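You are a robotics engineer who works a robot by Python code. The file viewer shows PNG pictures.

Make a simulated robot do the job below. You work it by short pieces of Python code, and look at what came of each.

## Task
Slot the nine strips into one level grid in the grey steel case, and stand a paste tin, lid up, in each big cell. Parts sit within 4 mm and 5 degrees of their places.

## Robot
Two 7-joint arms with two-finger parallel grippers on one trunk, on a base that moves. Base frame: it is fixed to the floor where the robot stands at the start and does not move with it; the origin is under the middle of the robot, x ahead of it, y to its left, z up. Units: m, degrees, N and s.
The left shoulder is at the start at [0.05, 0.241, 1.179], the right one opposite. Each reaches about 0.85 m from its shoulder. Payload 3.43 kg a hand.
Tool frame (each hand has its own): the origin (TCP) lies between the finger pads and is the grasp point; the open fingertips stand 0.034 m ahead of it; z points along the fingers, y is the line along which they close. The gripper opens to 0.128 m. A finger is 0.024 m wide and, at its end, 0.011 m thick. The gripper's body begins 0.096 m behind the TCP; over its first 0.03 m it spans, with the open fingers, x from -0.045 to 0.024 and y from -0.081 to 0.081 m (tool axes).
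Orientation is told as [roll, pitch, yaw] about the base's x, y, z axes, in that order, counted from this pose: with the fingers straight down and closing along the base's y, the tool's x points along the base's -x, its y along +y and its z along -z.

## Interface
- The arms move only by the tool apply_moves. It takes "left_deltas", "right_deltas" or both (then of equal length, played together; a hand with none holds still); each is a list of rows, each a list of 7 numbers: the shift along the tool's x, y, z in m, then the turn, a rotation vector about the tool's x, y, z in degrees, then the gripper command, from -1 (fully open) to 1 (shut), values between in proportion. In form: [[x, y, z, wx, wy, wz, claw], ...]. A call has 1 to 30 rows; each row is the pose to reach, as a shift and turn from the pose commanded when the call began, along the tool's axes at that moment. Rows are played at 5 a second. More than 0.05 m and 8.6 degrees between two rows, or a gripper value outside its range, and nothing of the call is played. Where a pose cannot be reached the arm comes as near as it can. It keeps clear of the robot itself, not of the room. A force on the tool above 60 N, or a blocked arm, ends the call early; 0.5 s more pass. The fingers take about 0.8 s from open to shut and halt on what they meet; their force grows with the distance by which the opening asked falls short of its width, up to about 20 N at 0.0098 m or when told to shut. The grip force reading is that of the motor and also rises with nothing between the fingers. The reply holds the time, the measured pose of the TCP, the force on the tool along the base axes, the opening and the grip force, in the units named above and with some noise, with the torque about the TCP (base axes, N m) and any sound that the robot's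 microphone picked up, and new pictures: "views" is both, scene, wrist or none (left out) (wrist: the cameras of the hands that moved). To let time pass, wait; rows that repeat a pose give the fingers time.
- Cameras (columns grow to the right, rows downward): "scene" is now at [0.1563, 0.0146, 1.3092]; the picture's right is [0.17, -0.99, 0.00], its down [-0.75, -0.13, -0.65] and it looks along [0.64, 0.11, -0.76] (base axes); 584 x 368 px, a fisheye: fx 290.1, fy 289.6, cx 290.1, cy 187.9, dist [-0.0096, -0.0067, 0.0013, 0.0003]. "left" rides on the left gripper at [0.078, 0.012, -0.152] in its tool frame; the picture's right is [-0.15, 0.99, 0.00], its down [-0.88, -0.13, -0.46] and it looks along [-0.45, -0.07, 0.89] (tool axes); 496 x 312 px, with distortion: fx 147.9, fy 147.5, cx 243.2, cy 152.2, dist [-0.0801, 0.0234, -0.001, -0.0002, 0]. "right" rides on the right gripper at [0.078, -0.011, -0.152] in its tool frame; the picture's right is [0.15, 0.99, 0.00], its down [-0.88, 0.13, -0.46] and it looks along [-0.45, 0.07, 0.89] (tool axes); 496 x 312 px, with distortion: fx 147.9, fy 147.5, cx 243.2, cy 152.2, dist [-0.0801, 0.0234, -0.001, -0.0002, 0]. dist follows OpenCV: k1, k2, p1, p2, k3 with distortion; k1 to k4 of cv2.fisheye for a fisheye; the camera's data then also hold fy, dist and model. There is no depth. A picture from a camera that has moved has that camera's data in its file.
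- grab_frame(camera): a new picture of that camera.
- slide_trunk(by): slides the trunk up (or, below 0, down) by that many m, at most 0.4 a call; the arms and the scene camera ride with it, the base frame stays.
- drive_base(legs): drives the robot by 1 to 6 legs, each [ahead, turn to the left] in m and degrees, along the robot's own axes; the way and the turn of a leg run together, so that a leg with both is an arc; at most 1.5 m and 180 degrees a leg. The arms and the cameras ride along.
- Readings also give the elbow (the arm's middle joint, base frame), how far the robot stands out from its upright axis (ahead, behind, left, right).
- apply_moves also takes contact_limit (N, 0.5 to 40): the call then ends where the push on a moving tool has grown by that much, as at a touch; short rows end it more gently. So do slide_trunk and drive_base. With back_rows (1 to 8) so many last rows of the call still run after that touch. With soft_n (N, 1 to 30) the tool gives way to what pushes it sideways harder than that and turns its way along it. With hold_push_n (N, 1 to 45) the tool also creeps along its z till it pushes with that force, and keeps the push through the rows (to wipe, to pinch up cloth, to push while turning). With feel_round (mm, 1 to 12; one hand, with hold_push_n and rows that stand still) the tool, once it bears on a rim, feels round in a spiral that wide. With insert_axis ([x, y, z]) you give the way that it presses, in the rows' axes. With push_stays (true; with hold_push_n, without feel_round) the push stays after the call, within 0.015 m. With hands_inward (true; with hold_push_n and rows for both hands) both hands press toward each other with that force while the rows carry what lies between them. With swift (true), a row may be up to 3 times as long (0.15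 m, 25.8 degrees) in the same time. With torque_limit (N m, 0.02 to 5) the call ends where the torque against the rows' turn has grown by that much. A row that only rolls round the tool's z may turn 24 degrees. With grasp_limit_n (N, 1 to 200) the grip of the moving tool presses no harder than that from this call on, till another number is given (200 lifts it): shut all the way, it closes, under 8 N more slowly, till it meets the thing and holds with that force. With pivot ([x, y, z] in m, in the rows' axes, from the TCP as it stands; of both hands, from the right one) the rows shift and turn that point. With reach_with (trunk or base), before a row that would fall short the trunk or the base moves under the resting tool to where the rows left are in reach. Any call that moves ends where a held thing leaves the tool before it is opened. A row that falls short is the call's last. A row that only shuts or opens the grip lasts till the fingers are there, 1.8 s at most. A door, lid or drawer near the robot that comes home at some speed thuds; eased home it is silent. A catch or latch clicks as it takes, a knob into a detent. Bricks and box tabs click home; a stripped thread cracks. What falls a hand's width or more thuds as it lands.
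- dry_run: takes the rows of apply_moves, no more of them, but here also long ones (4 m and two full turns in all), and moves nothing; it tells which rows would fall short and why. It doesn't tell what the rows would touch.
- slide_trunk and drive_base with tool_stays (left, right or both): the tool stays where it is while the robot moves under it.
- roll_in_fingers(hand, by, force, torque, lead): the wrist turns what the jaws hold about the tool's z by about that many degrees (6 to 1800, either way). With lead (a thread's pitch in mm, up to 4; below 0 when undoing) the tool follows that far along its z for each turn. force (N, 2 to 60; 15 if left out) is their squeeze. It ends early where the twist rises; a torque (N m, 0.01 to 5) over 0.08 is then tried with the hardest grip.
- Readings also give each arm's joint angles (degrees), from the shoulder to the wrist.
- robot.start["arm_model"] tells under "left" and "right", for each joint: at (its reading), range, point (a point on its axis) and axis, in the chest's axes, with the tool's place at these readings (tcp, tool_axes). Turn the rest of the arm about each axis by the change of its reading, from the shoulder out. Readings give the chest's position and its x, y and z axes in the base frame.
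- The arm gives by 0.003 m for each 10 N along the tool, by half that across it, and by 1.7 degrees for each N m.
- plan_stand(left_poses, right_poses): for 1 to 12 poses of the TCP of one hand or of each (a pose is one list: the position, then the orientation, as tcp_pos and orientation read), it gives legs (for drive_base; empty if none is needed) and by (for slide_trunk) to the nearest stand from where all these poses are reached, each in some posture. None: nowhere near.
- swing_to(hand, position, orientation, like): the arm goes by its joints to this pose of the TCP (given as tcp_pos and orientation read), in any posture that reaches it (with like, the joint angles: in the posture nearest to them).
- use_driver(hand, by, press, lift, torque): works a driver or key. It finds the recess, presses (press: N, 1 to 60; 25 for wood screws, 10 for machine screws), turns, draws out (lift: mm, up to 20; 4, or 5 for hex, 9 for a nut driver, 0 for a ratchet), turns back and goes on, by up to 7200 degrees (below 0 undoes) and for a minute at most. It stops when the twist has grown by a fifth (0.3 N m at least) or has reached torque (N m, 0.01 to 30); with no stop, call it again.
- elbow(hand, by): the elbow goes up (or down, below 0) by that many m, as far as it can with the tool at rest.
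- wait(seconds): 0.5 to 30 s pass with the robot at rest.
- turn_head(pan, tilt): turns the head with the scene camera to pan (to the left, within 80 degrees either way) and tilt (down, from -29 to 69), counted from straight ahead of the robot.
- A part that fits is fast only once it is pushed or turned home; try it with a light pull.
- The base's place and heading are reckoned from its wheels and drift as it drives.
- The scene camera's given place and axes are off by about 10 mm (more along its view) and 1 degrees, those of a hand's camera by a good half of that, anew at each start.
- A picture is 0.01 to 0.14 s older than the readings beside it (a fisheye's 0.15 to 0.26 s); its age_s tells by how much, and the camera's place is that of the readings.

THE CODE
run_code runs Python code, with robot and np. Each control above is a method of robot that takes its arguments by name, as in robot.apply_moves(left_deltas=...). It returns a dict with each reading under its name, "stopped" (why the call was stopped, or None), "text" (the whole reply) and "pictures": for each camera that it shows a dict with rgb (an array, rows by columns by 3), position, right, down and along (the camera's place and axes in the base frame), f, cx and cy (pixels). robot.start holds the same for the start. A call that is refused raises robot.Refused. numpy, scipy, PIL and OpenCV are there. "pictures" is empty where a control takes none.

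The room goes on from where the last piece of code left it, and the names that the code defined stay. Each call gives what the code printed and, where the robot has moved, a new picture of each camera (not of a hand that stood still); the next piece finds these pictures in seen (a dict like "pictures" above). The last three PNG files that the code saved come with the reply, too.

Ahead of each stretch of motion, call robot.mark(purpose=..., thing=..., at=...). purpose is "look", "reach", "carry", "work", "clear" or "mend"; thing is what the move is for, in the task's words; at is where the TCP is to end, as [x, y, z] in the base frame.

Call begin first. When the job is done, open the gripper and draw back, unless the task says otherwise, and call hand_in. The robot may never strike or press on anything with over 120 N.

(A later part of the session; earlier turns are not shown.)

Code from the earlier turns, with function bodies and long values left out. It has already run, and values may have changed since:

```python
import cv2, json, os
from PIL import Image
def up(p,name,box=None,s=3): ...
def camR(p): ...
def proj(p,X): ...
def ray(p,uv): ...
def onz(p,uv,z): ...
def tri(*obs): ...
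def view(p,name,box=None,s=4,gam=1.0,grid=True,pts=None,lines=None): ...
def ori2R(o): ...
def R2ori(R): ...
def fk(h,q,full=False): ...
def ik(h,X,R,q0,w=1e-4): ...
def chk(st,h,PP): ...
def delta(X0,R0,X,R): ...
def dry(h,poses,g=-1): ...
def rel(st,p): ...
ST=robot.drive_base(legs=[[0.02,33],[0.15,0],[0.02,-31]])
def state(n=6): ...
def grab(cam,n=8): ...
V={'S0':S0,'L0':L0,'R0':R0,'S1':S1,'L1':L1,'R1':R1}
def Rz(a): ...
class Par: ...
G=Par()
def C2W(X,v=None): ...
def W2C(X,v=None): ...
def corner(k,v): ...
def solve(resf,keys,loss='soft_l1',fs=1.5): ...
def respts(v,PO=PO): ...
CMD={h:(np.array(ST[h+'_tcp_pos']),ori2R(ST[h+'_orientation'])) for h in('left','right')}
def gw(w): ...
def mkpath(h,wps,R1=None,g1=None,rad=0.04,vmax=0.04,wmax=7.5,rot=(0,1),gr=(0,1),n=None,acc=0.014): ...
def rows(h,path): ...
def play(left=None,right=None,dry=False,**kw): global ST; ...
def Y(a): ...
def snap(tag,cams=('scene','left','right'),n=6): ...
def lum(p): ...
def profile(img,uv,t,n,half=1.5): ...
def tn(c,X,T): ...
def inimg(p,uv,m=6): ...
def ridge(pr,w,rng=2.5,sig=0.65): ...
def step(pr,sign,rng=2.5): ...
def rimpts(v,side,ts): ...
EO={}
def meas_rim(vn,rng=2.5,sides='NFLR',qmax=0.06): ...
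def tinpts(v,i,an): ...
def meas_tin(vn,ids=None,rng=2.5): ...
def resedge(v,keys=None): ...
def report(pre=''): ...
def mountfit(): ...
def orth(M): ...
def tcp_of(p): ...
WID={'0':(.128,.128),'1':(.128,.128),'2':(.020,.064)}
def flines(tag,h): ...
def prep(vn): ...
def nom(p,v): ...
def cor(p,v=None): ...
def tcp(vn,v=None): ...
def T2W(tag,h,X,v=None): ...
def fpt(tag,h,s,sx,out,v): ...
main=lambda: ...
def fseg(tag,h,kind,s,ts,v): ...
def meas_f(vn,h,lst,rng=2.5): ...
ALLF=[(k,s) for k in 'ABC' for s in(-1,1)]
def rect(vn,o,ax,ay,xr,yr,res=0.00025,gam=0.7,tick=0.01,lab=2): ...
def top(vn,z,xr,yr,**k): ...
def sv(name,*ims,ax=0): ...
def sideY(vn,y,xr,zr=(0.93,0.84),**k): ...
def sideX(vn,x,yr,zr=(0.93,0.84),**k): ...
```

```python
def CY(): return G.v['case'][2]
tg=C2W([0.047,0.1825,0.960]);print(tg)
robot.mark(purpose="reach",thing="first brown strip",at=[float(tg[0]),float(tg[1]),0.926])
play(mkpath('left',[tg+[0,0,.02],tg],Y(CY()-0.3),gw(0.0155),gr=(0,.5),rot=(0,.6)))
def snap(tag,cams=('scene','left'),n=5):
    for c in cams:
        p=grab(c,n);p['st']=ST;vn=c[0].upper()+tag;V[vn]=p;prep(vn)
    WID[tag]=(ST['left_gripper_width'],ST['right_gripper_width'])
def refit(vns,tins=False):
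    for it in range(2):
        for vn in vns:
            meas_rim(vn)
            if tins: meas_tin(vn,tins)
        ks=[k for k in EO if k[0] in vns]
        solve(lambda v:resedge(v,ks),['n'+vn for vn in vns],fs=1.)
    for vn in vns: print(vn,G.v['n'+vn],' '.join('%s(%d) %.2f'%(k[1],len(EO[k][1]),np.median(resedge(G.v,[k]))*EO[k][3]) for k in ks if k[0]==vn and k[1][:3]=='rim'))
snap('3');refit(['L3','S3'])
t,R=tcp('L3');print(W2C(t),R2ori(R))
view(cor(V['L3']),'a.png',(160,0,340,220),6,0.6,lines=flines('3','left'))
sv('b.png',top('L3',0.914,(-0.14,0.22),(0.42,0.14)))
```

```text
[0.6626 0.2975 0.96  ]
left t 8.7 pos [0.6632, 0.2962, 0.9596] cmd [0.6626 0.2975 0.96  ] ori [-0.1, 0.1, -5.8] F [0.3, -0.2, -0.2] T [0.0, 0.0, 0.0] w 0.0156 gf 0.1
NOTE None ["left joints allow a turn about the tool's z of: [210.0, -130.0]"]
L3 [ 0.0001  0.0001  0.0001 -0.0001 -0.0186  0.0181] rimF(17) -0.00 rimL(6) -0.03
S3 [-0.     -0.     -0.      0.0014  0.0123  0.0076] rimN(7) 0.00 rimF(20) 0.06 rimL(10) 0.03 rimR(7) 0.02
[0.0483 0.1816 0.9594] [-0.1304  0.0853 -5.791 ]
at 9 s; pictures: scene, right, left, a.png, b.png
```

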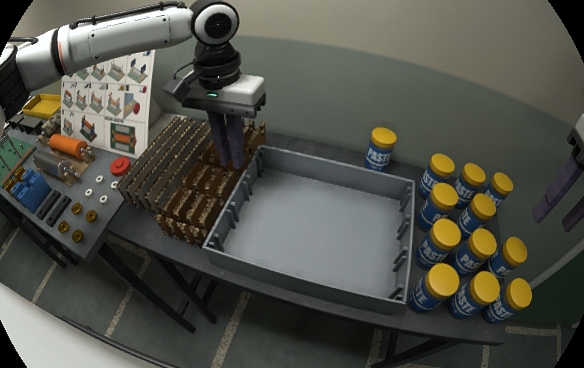

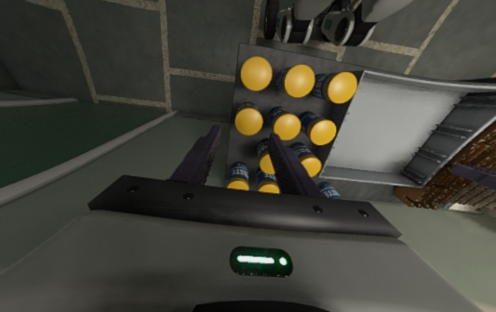

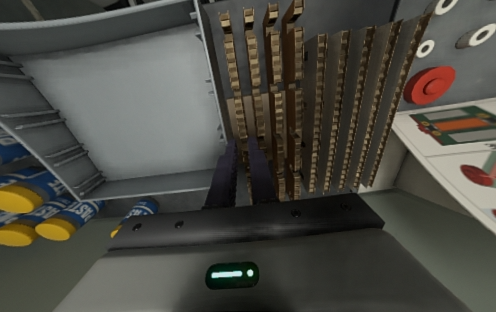

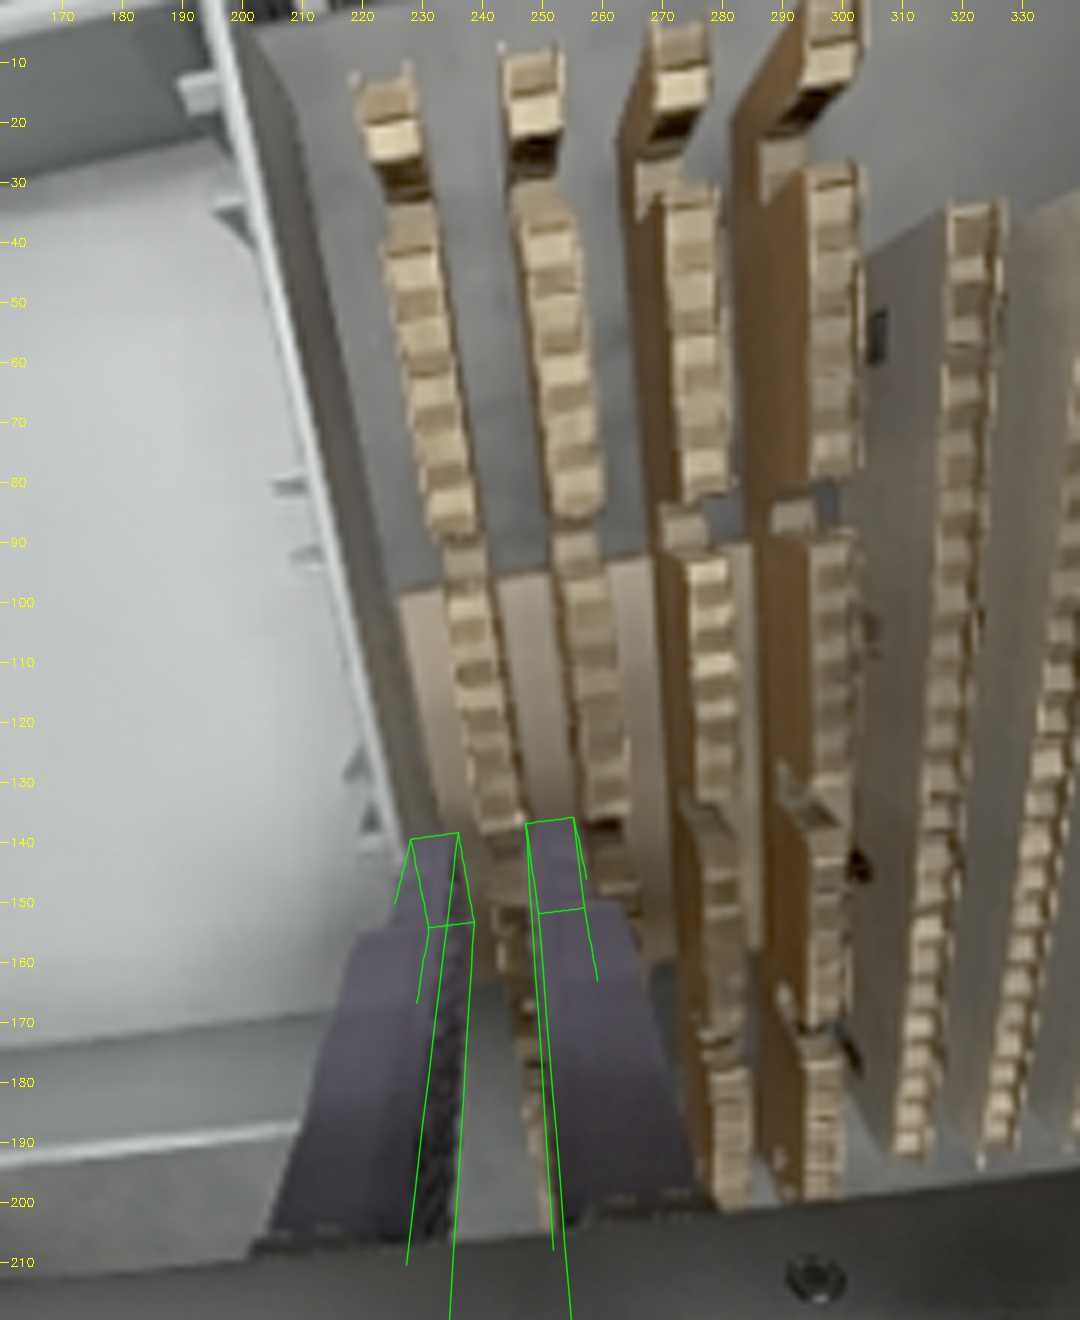

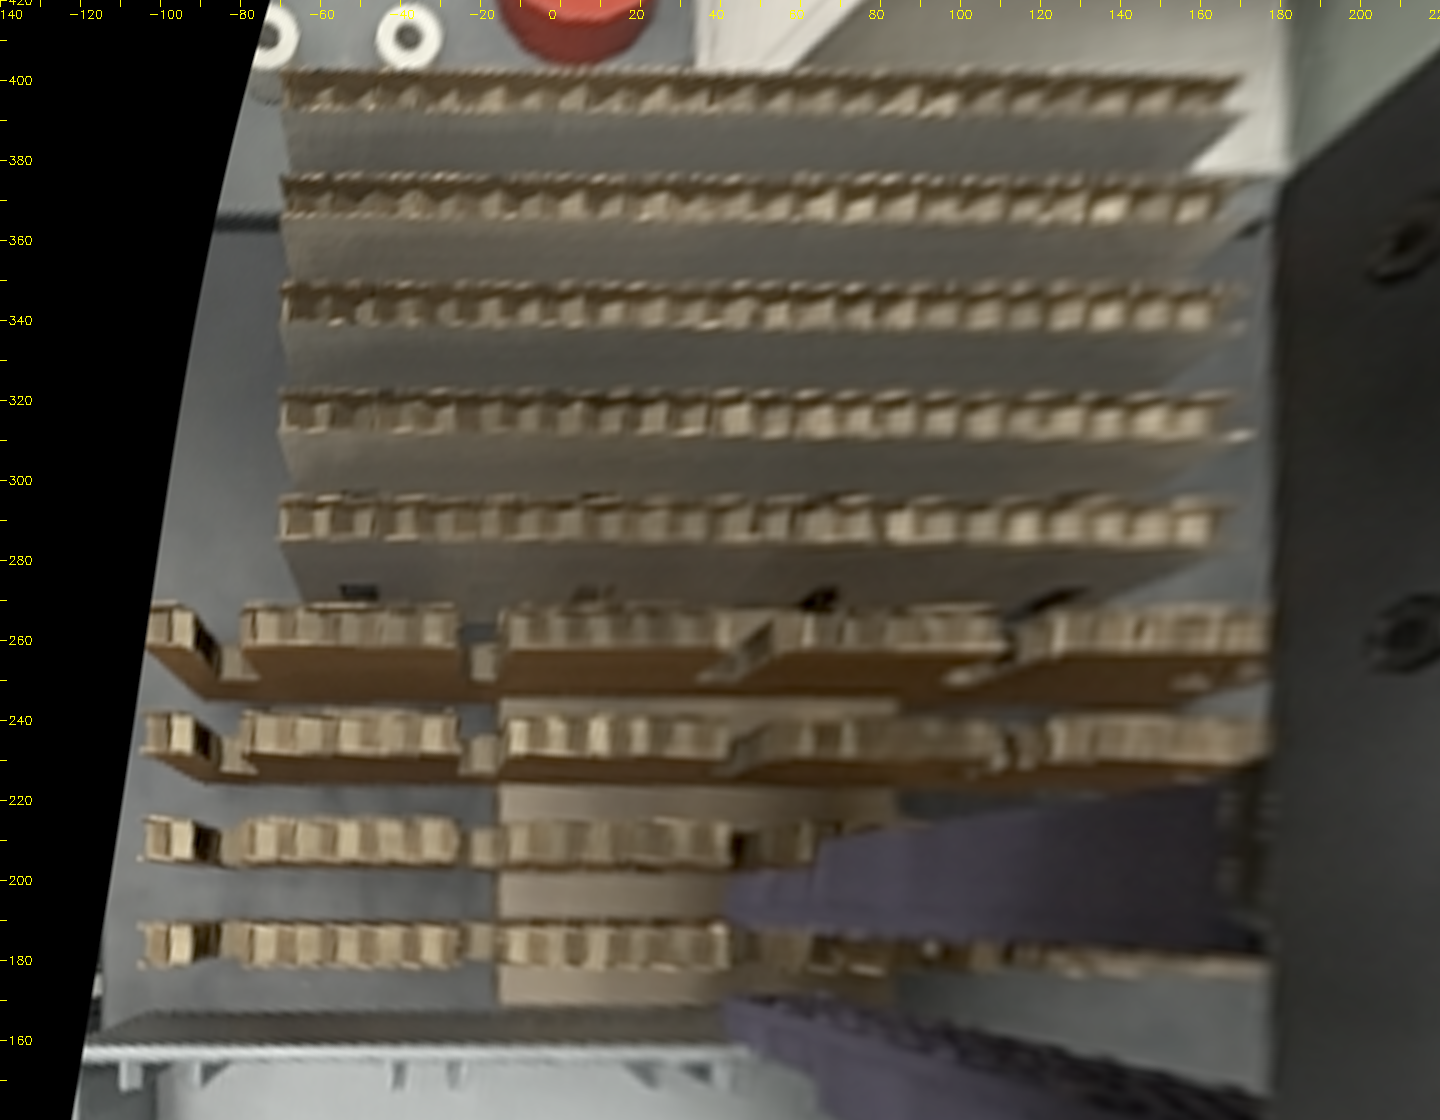

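```python
ZG=0.926
tg=C2W([0.0475,0.1845,ZG])
p=mkpath('left',[tg+[0,0,.028],tg],Y(CY()+0.1),rot=(0,.2),rad=0.003,n=6)
play(p,contact_limit=8)
if not ST['stopped']:
    play([(*CMD['left'],1.0)])
    snap('4');refit(['L4','S4']);t,R=tcp('L4');print(W2C(t),R2ori(R))
    view(cor(V['L4']),'a.png',(160,0,340,220),6,0.6)
```

```text
left t 10.6 pos [0.663, 0.2984, 0.9264] cmd [0.6633 0.2995 0.926 ] ori [-0.2, 0.1, -5.3] F [0.3, -0.8, 0.3] T [0.02, 0.01, -0.02] w 0.0156 gf 0.1
NOTE None ["left joints allow a turn about the tool's z of: [210.0, -140.0]"]
left t 11.4 pos [0.663, 0.2984, 0.9263] cmd [0.6633 0.2995 0.926 ] ori [-0.2, 0.1, -5.3] F [0.2, 0.5, 0.7] T [0.02, -0.01, 0.04] w 0.0092 gf 20.2
NOTE None ["left joints allow a turn about the tool's z of: [210.0, -140.0]"]
L4 [-0.0001 -0.0001 -0.     -0.0039  0.0139  0.0135] rimF(3) 0.03 rimL(6) -0.00
S4 [-0.0001 -0.0001  0.0001 -0.0061  0.0032  0.0015] rimN(6) 0.00 rimF(21) 0.01 rimL(9) 0.01 rimR(11) 0.01
[0.0472 0.1834 0.9263] [-0.1515  0.0738 -5.3245]
at 11 s; pictures: scene, left, a.png
```

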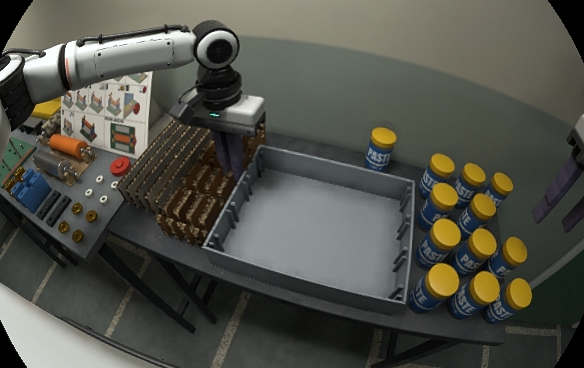

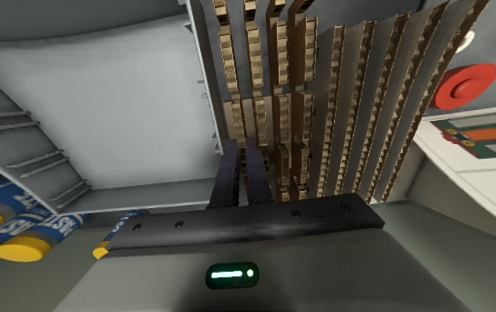

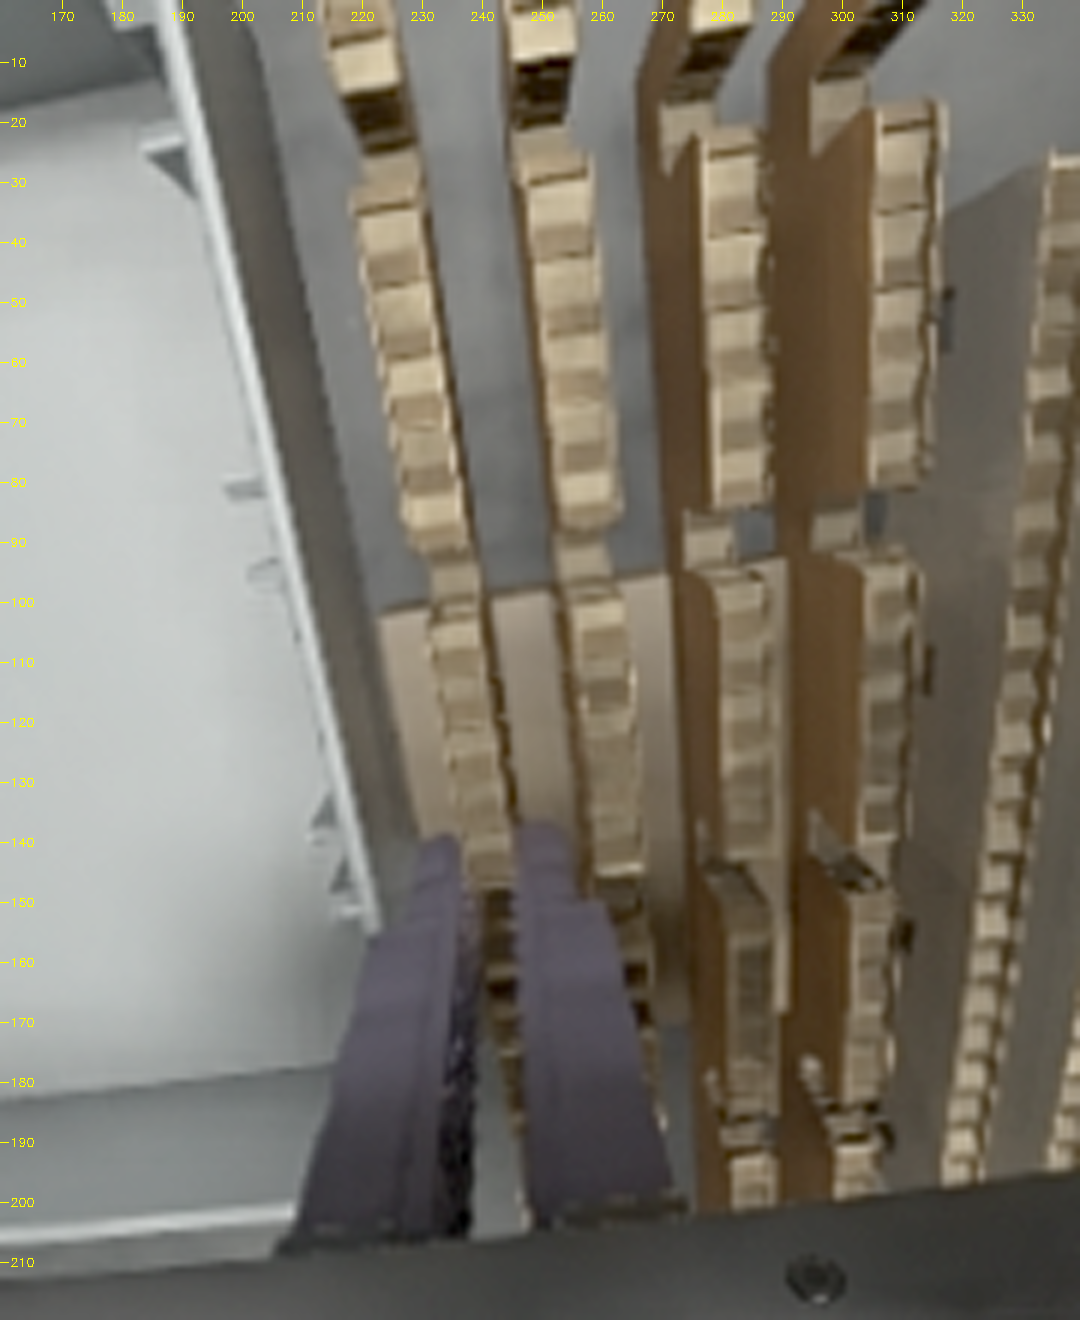

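```python
PITCH=0.0678
tg=C2W([1.5*PITCH,0.001,0.993]);X0=CMD['left'][0]
p=mkpath('left',[[X0[0],X0[1],1.035],[tg[0],tg[1],1.035],tg],Y(CY()-90),rad=[0.035,0.03],rot=(0.24,0.88),vmax=0.03,acc=0.008)
print(len(p),play(p,dry=True))
for X,R,g in p: print(W2C(X),round(R2ori(R)[2]),end=';')
robot.mark(purpose="carry",thing="first brown strip",at=[float(tg[0]),float(tg[1]),0.924])
play(p)
snap('5',('scene','left','right'));refit(['L5','S5']);t,R=tcp('L5');print(W2C(t),R2ori(R))
view(cor(V['L5']),'a.png',(160,0,340,220),6,0.6)
view(V['S5'],'b.png',(220,100,450,270),6,0.7)
```

```text
22 every row is in reach
[0.0475 0.1845 0.9293] -5;[0.0475 0.1845 0.939 ] -5;[0.0475 0.1845 0.9545] -5;[0.0475 0.1845 0.9708] -5;[0.0475 0.1845 0.9871] -5;[0.0475 0.1844 1.0034] -6;[0.0486 0.1808 1.0192] -13;[0.0517 0.1702 1.0307] -20;[0.0561 0.1552 1.0348] -27;[0.0608 0.1396 1.035 ] -35;[0.0654 0.124  1.035 ] -42;[0.07   0.1083 1.035 ] -49;[0.0746 0.0927 1.035 ] -56;[0.0792 0.0771 1.035 ] -63;[0.0838 0.0615 1.035 ] -71;[0.0885 0.0458 1.035 ] -78;[0.0931 0.0302 1.035 ] -85;[0.0976 0.0149 1.0322] -92;[0.1008 0.004  1.0211] -95;[0.1017 0.001  1.006 ] -95;[0.1017 0.001  0.9963] -95;[0.1017 0.001  0.993 ] -95;left t 16.1 pos [0.7003, 0.1097, 0.9927] cmd [0.7003 0.1117 0.993 ] ori [0.1, -0.1, -95.1] F [0.3, 0.2, -0.8] T [-0.01, -0.01, 0.02] w 0.0092 gf 20.5
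NOTE None ["left joints allow a turn about the tool's z of: [130.0, -230.0]"]
L5 [-0.0004  0.0001 -0.      0.016   0.0492 -0.0081] rimN(14) 0.00 rimF(5) 0.20 rimR(10) 0.00
S5 [ 0.     -0.0001 -0.     -0.021  -0.0041  0.0017] rimN(7) -0.01 rimL(8) 0.00 rimR(10) 0.01
[ 0.1014 -0.0014  0.9924] [  0.1315  -0.1028 -95.148 ]
at 16 s; pictures: scene, left, a.png, b.png
```

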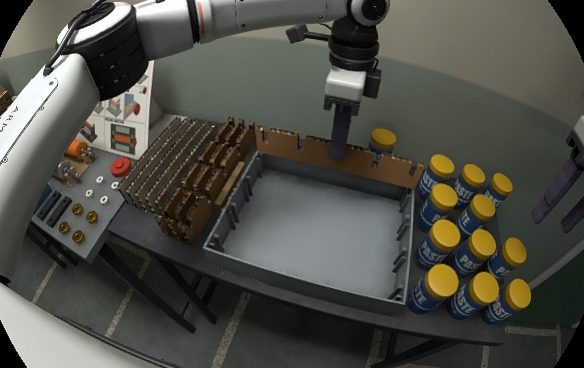

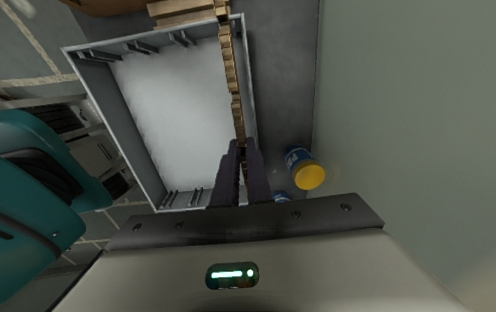

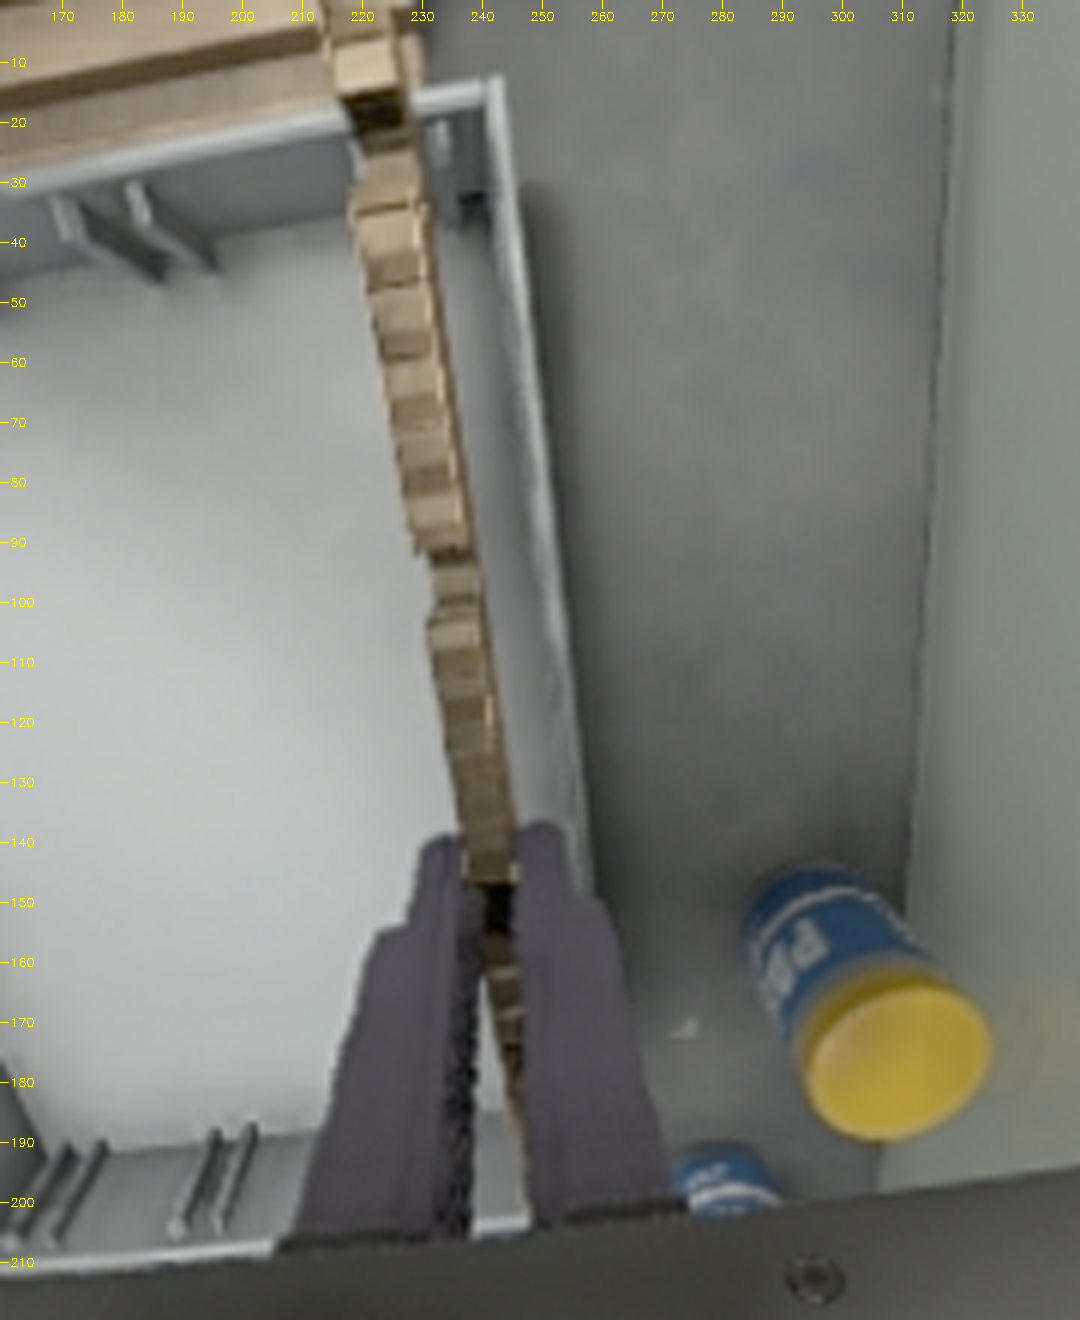

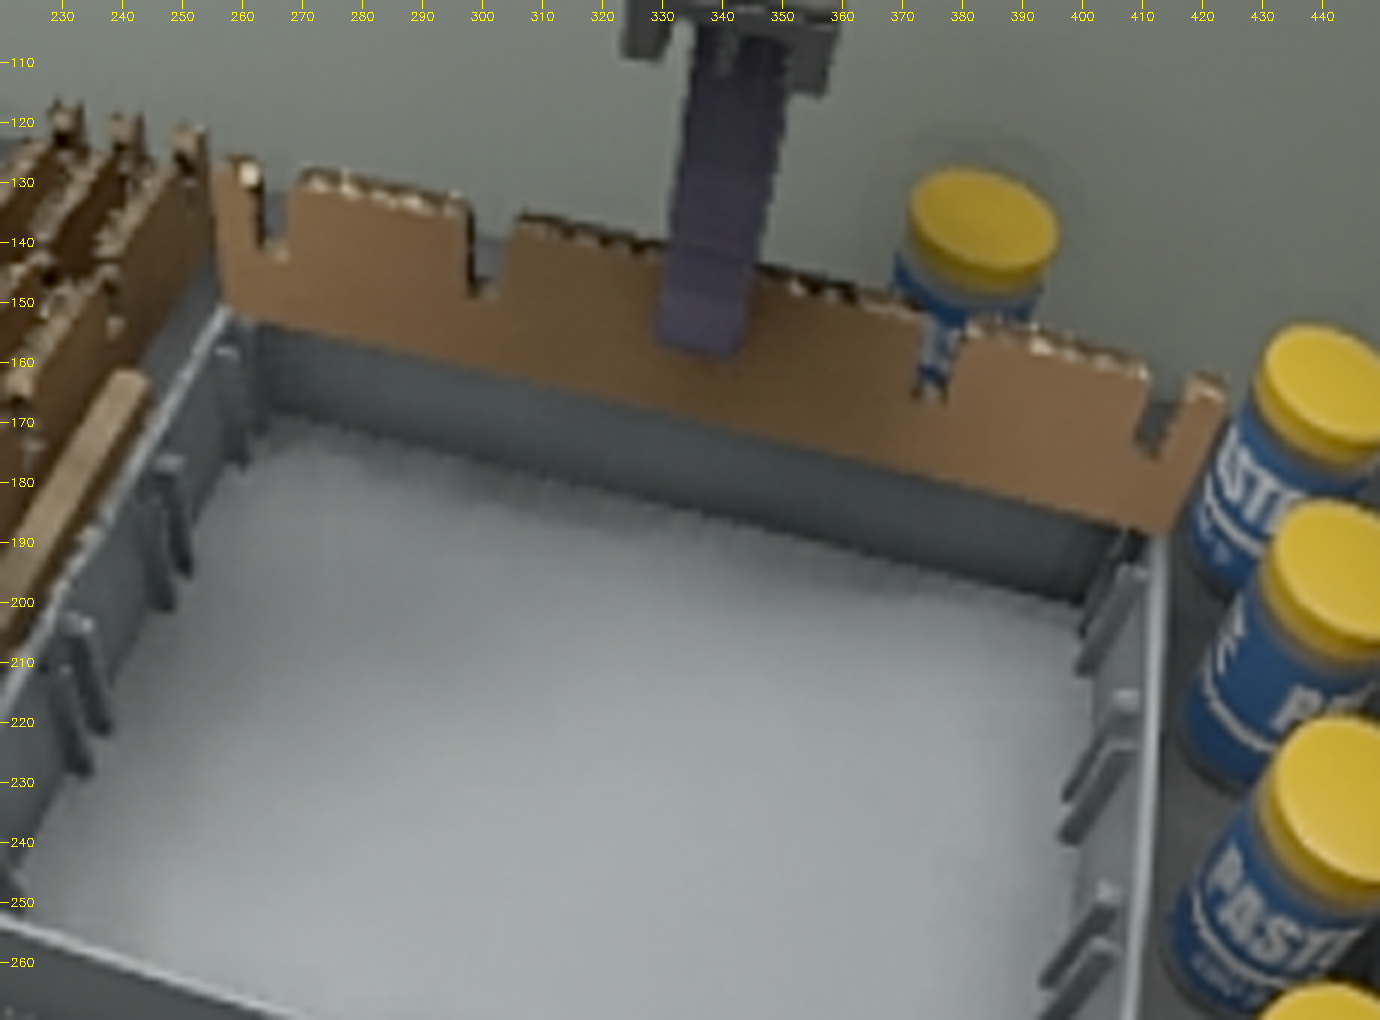

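```python
for it in range(2):
    for vn in('L3','L4','L5','S3','S4','S5','R5'): meas_rim(vn)
    for vn in('L3','L4','R5'): meas_tin(vn)
    meas_tin('L5',[12])
    solve(resedge,list(G.v),fs=1.)
for k in ('scene','left','right','case','fing','tinz','tinr','nL5','nS5'): print(k,G.v[k],G.sd[k])
report('rim')
t,R=tcp('L5');tc=W2C(t);print(tc,R2ori(R)-[0,0,CY()])
sv('a.png',sideX('S5',tc[0]-0.0052,(0.17,-0.17),(1.0,0.90)),sideX('S5',tc[0]-0.0052-.011,(0.17,-0.17),(1.0,0.94)))
def topT(vn,z,yr,xr,**k): return rect(vn,(0,0,z),(0,1,0),(1,0,0),yr,xr,**k)
sv('b.png',topT('L5',tc[2]-0.012,(0.17,-0.17),(0.14,0.06)),topT('L5',0.911,(0.17,-0.17),(0.14,-0.13)))
```

```text
scene [-0.0048  0.0063 -0.0028 -0.5295 -0.145  -1.285 ] [0.0005 0.0005 0.0006 0.0627 0.0651 0.0557]
left [ 0.0007 -0.0037 -0.0068  0.3104  0.1482 -0.2096] [0.0003 0.0004 0.0007 0.0749 0.0622 0.0604]
right [-0.0021  0.0061  0.0014  0.051  -0.0506  0.0564] [0.0003 0.0004 0.0006 0.0853 0.0603 0.0621]
case [ 0.5992  0.1199 -5.3003  0.2465  0.3147  0.9159] [0.0003 0.0002 0.064  0.0003 0.0003 0.0007]
fing [0.0116 0.0011 0.011  0.034 ] [0.0001 0.0002 0.001  0.0005]
tinz [0.9448] [0.0007]
tinr [0.0264] [0.0001]
nL5 [-0.0002  0.0003  0.      0.0345  0.0319 -0.003 ] [0.0003 0.0003 0.0003 0.0582 0.0572 0.0598]
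nS5 [ 0.     -0.0001 -0.     -0.0172 -0.0056 -0.0011] [0.0003 0.0004 0.0004 0.0526 0.0515 0.0576]
S0  rimN(6) 0.10/0.10 rimF(23) 0.00/0.02 rimL(14) -0.05/0.10 rimR(5) 0.12/0.12
L0  rimL(18) 0.05/0.10 rimR(19) -0.03/0.08
R0  rimN(5) -0.10/0.10 rimL(5) 0.01/0.01
S1  rimN(8) -0.02/0.07 rimF(19) -0.01/0.10 rimL(9) 0.12/0.12 rimR(12) 0.06/0.10
L1  rimN(7) 0.09/0.09 rimF(17) -0.02/0.12 rimL(11) -0.16/0.16 rimR(22) -0.01/0.09
R1  rimN(22) -0.10/0.10 rimF(24) 0.01/0.01 rimL(14) -0.04/0.10 rimR(8) -0.32/0.32
S2  rimN(7) 0.04/0.04 rimF(21) 0.00/0.10 rimL(8) -0.01/0.09 rimR(11) 0.01/0.01
L2  rimF(20) -0.01/0.09 rimL(9) 0.04/0.13 rimR(7) 0.04/0.04
R2  rimN(8) 0.01/0.01 rimF(24) -0.02/0.08 rimL(4) 0.22/0.22 rimR(3) -0.12/0.18
S3  rimN(7) 0.01/0.10 rimF(20) 0.02/0.10 rimL(10) 0.04/0.10 rimR(7) 0.00/0.10
L3  rimF(16) -0.00/0.09 rimL(7) -0.07/0.07
S4  rimN(6) 0.01/0.09 rimF(20) 0.00/0.10 rimL(9) 0.01/0.10 rimR(12) 0.04/0.09
L4  rimF(3) 0.01/0.03 rimL(6) 0.08/0.15
S5  rimN(7) -0.00/0.10 rimL(8) 0.01/0.14 rimR(10) -0.01/0.09
L5  rimN(14) -0.03/0.05 rimF(5) 0.12/0.12 rimL(3) -0.11/0.11 rimR(10) 0.06/0.06
R5  rimN(7) 0.01/0.01 rimL(6) -0.02/0.17 rimR(3) -0.11/0.11
[ 0.1014 -0.001   0.9924] [  0.1471  -0.0828 -89.8426]
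at 16 s; pictures: a.png, b.png
```

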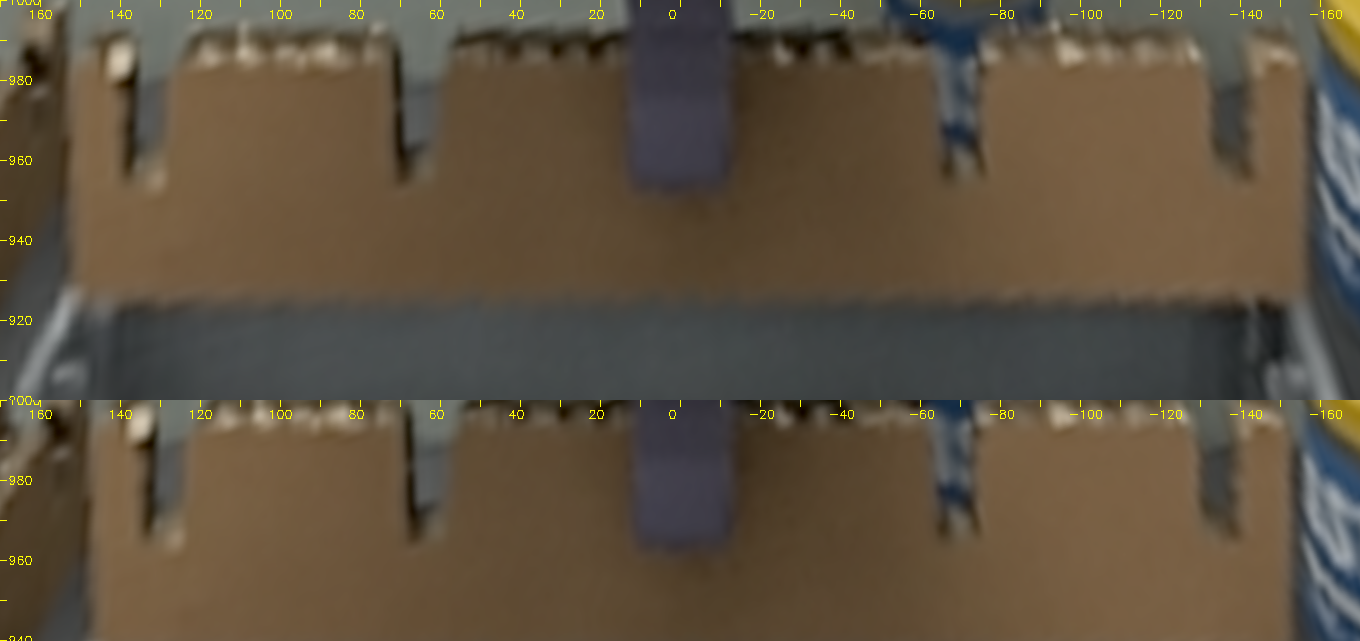

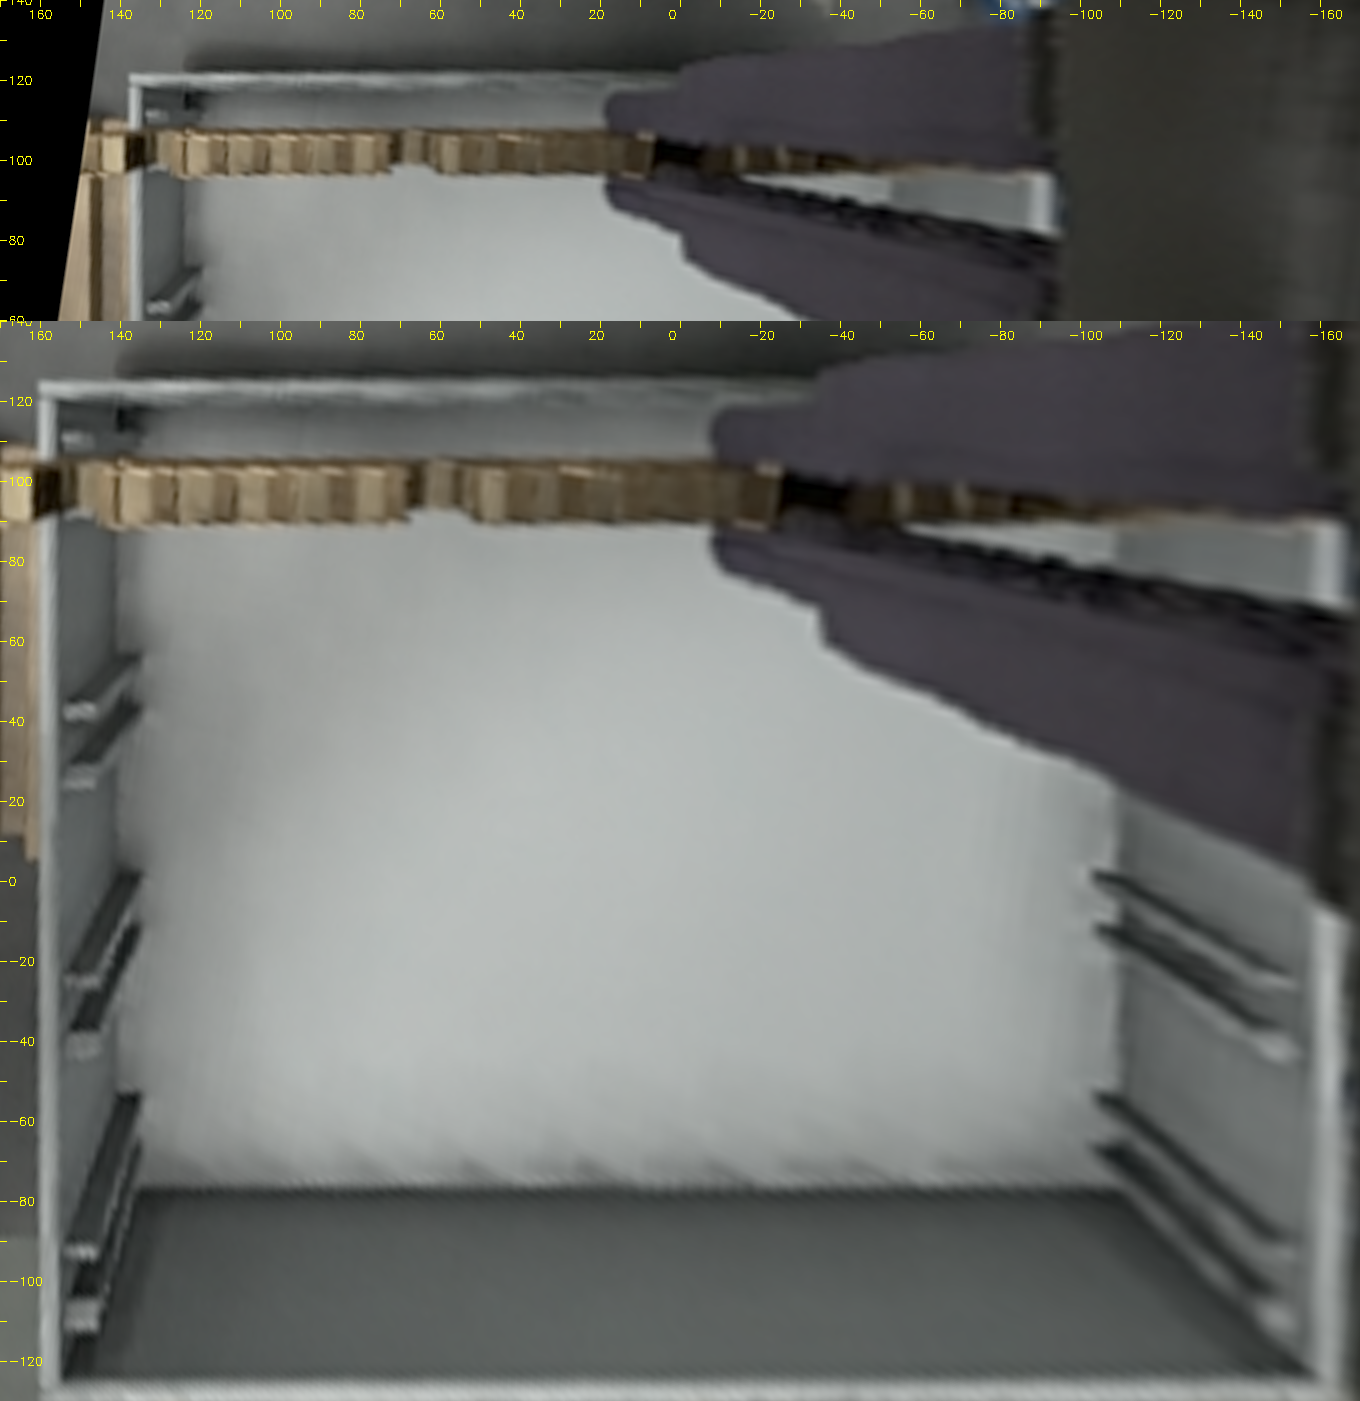

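```python
def CR(r,p,y): return Rz(CY())@ori2R([r,p,y])
tg=C2W([0.1021,0.0034,0.9868])
play(mkpath('left',[tg],CR(-0.2,0.05,-90.1),n=2))
snap('6');refit(['L6','S6']);t,R=tcp('L6');tc=W2C(t);print(tc,R2ori(Rz(-CY())@R))
sv('a.png',sideX('S6',tc[0]-0.0052,(0.17,-0.17),(0.99,0.90)),topT('L6',tc[2]-0.010,(0.17,-0.17),(0.14,0.06)))
```

```text
left t 16.8 pos [0.7011, 0.1126, 0.9876] cmd [0.7012 0.1139 0.9868] ori [-0.3, -0.3, -95.2] F [0.9, -0.1, 0.1] T [0.01, -0.01, 0.02] w 0.0092 gf 19.7
NOTE None ["left joints allow a turn about the tool's z of: [130.0, -230.0]"]
L6 [-0.0001 -0.0005  0.0002 -0.1014  0.0147  0.0933] rimN(10) -0.24 rimF(6) 0.21 rimL(3) 0.01 rimR(12) 0.30
S6 [ 0.     -0.     -0.0001 -0.0152  0.0043  0.0041] rimN(9) 0.01 rimL(9) 0.08 rimR(11) -0.01
[0.1023 0.0012 0.9871] [ -0.2933  -0.3708 -89.8518]
at 17 s; pictures: scene, left, a.png
```

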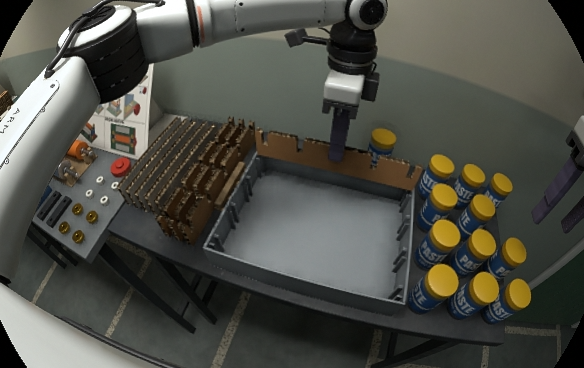

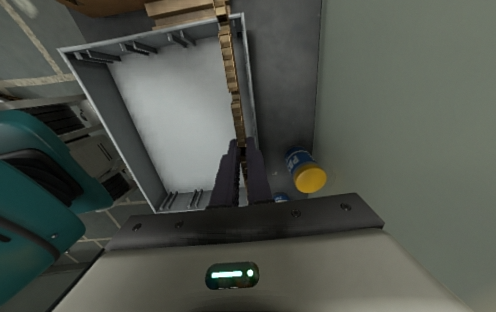

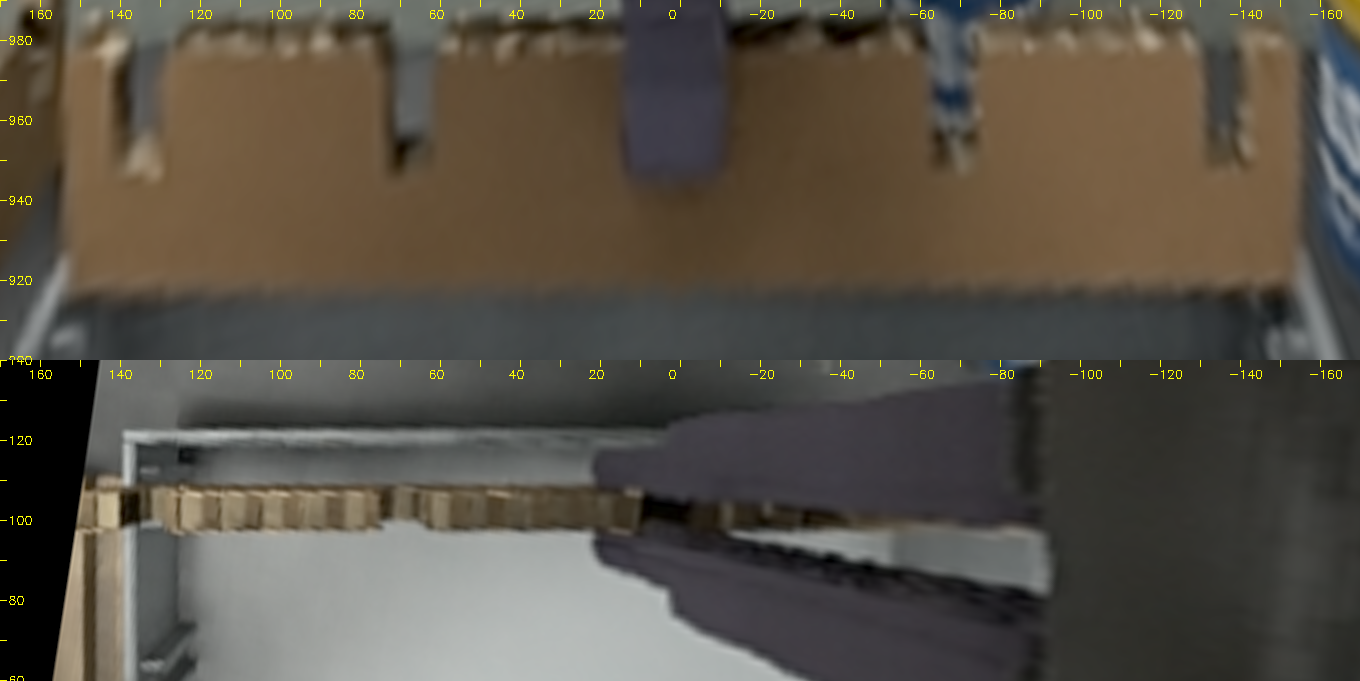

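```python
q=dict(V['L6']);q.update(V['L6']['raw']);t,R=tcp_of(q);print(W2C(t),R2ori(Rz(-CY())@R))
R=CR(-0.1,0.15,-90.1)
zs=[0.9865,0.984,0.979,0.974,0.969,0.964,0.959,0.954,0.949,0.944,0.939,0.934,0.930,0.926,0.923,0.9215]
p=[(C2W([0.1019,0.0041,z]),R,1.0) for z in zs]
play(p,contact_limit=3.5)
snap('7');refit(['L7','S7']);t,R=tcp('L7');tc=W2C(t);print(tc,R2ori(Rz(-CY())@R))
sv('a.png',sideX('S7',tc[0]-0.0052,(0.17,-0.17),(0.99,0.84)),topT('L7',tc[2]-0.010,(0.17,-0.17),(0.14,0.06)))
```

```text
[0.1025 0.002  0.9859] [ -0.2756  -0.2369 -89.9906]
left t 18.1 pos [0.7015, 0.1134, 0.984] cmd [0.701  0.1146 0.9215] ori [-0.3, 0.1, -95.5] F [0.5, -0.7, 0.0] T [0.04, -0.05, 0.04] w 0.0092 gf 19.7
NOTE stopped in row 4 (left hand): the force on the tool changed by as much as was asked; the commanded pose now lies on the row's line, as far along as the tool got ["left joints allow a turn about the tool's z of: [130.0, -210.0]", "stopped in row 4 (left hand): the force on the tool changed by as much as was asked; the commanded pose now lies on the row's line, as far along as the tool got"]
L7 [-0.0006  0.0001 -0.0005  0.0397  0.009   0.0424] rimN(11) -0.13 rimF(7) 0.44
S7 [ 0.0001 -0.0001  0.     -0.0167 -0.0111  0.    ] rimN(8) -0.05 rimL(7) -0.01 rimR(10) 0.00
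[0.1023 0.0032 0.9843] [ -0.324    0.1175 -90.1924]
at 18 s; pictures: scene, a.png
```

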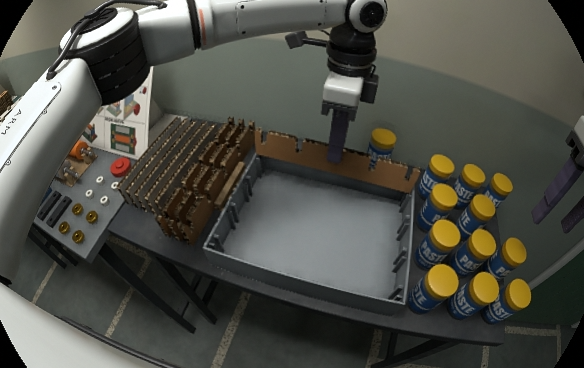

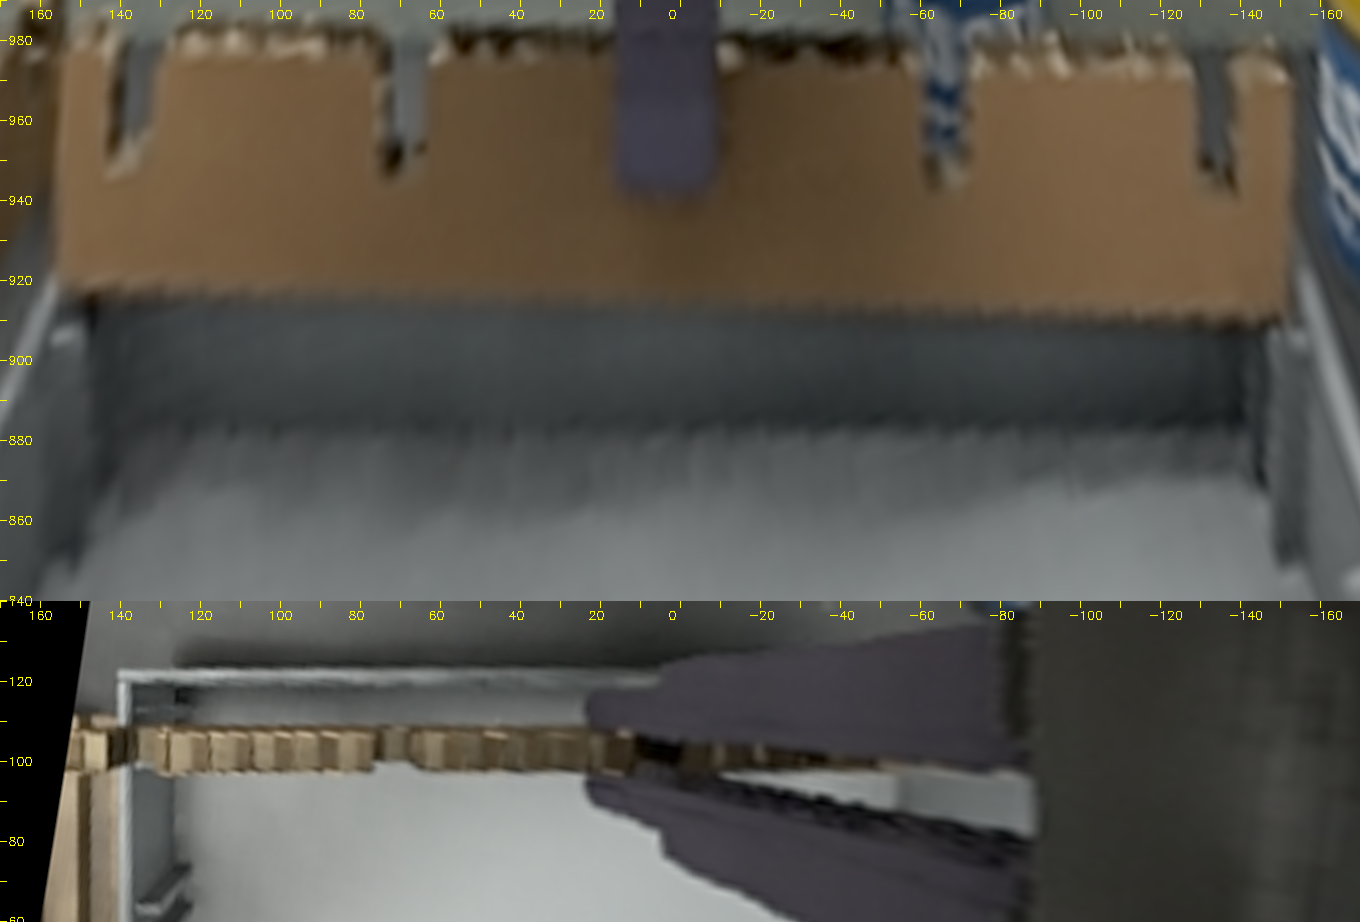

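```python
CMD['left']=(C2W([0.1019,0.0041,0.984]),CR(-0.1,0.15,-90.1))
def stripfit(vn,xf,zc,L=0.3078):
    # bottom edge and ends of a brown strip on the plane x=xf (case frame), from brown-ness
    sideX(vn,xf,(0.17,-0.17),(zc+0.06,zc-0.02),res=0.00025);im,a,b=rect.raw
    br=im[...,0]-im[...,2];out=[]
    ys=[];zs=[]
    for y0 in(0.12,0.09,0.04,-0.04,-0.09,-0.12):
        m=np.abs(a-y0)<0.012;pr=br[:,m].mean(1);g=-np.gradient(pr);k=np.abs(b-zc)<0.009
        w=np.clip(g*k-0.4*(g*k).max(),0,None);ys.append(y0);zs.append((w*b).sum()/w.sum())
    sl,z0=np.polyfit(ys,zs,1);e=[]
    for s in(1,-1):
        m=np.abs(b-(z0+s*sl*.15+0.012))<0.008;pr=br[m].mean(0);g=np.gradient(pr)*s;k=np.abs(a-s*L/2)<0.007
        w=np.clip(g*k-0.4*(g*k).max(),0,None);e.append((w*a).sum()/w.sum())
    print(vn,'bottom z %.4f tilt %.2f ends %.1f %.1f centre %.1f len %.1f'%(z0,np.degrees(sl),e[0]*1e3,e[1]*1e3,(e[0]+e[1])*500,(e[0]-e[1])*1e3))
    return z0,np.degrees(sl),(e[0]+e[1])/2
stripfit('S5',0.0962,0.925);stripfit('S6',0.0971,0.918);stripfit('S7',0.0971,0.913)
robot.mark(purpose="mend",thing="first brown strip",at=[0.701,0.113,0.922])
p=[(C2W([0.1019,0.0028,0.9855]),CR(-0.4,0.15,-90.1),1.),(C2W([0.1019,0.0036,0.9865]),CR(-1.3,0.15,-90.1),1.)]
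play(p)
snap('8');refit(['L8','S8']);t,R=tcp('L8');tc=W2C(t);print(tc,R2ori(Rz(-CY())@R))
stripfit('S8',tc[0]-0.0052,0.917)
sv('a.png',sideX('S8',tc[0]-0.0052,(0.17,-0.17),(0.99,0.89)),topT('L8',tc[2]-0.010,(0.17,-0.17),(0.14,0.06)))
```

```text
S5 bottom z 0.9251 tilt -0.08 ends 151.9 -157.1 centre -2.6 len 309.0
S6 bottom z 0.9179 tilt -0.26 ends 153.7 -155.1 centre -0.7 len 308.8
S7 bottom z 0.9143 tilt 1.47 ends 156.3 -152.0 centre 2.2 len 308.3
left t 18.8 pos [0.702, 0.113, 0.9862] cmd [0.701  0.1141 0.9865] ori [-1.5, 0.2, -95.4] F [0.2, 0.8, -1.0] T [0.0, -0.02, 0.01] w 0.0092 gf 20.0
NOTE None ["left joints allow a turn about the tool's z of: [130.0, -230.0]"]
L8 [-0.0002 -0.0003 -0.0005 -0.0277 -0.0648  0.0906] rimN(13) -0.29 rimF(6) 0.50 rimR(10) 0.11
S8 [-0.     -0.     -0.     -0.0125  0.0033  0.012 ] rimN(8) 0.01 rimL(8) -0.03 rimR(11) 0.01
[0.1029 0.0014 0.9865] [ -1.4443   0.1397 -90.044 ]
S8 bottom z 0.9132 tilt 1.21 ends 156.1 -153.8 centre 1.1 len 309.9
at 19 s; pictures: scene, a.png
```

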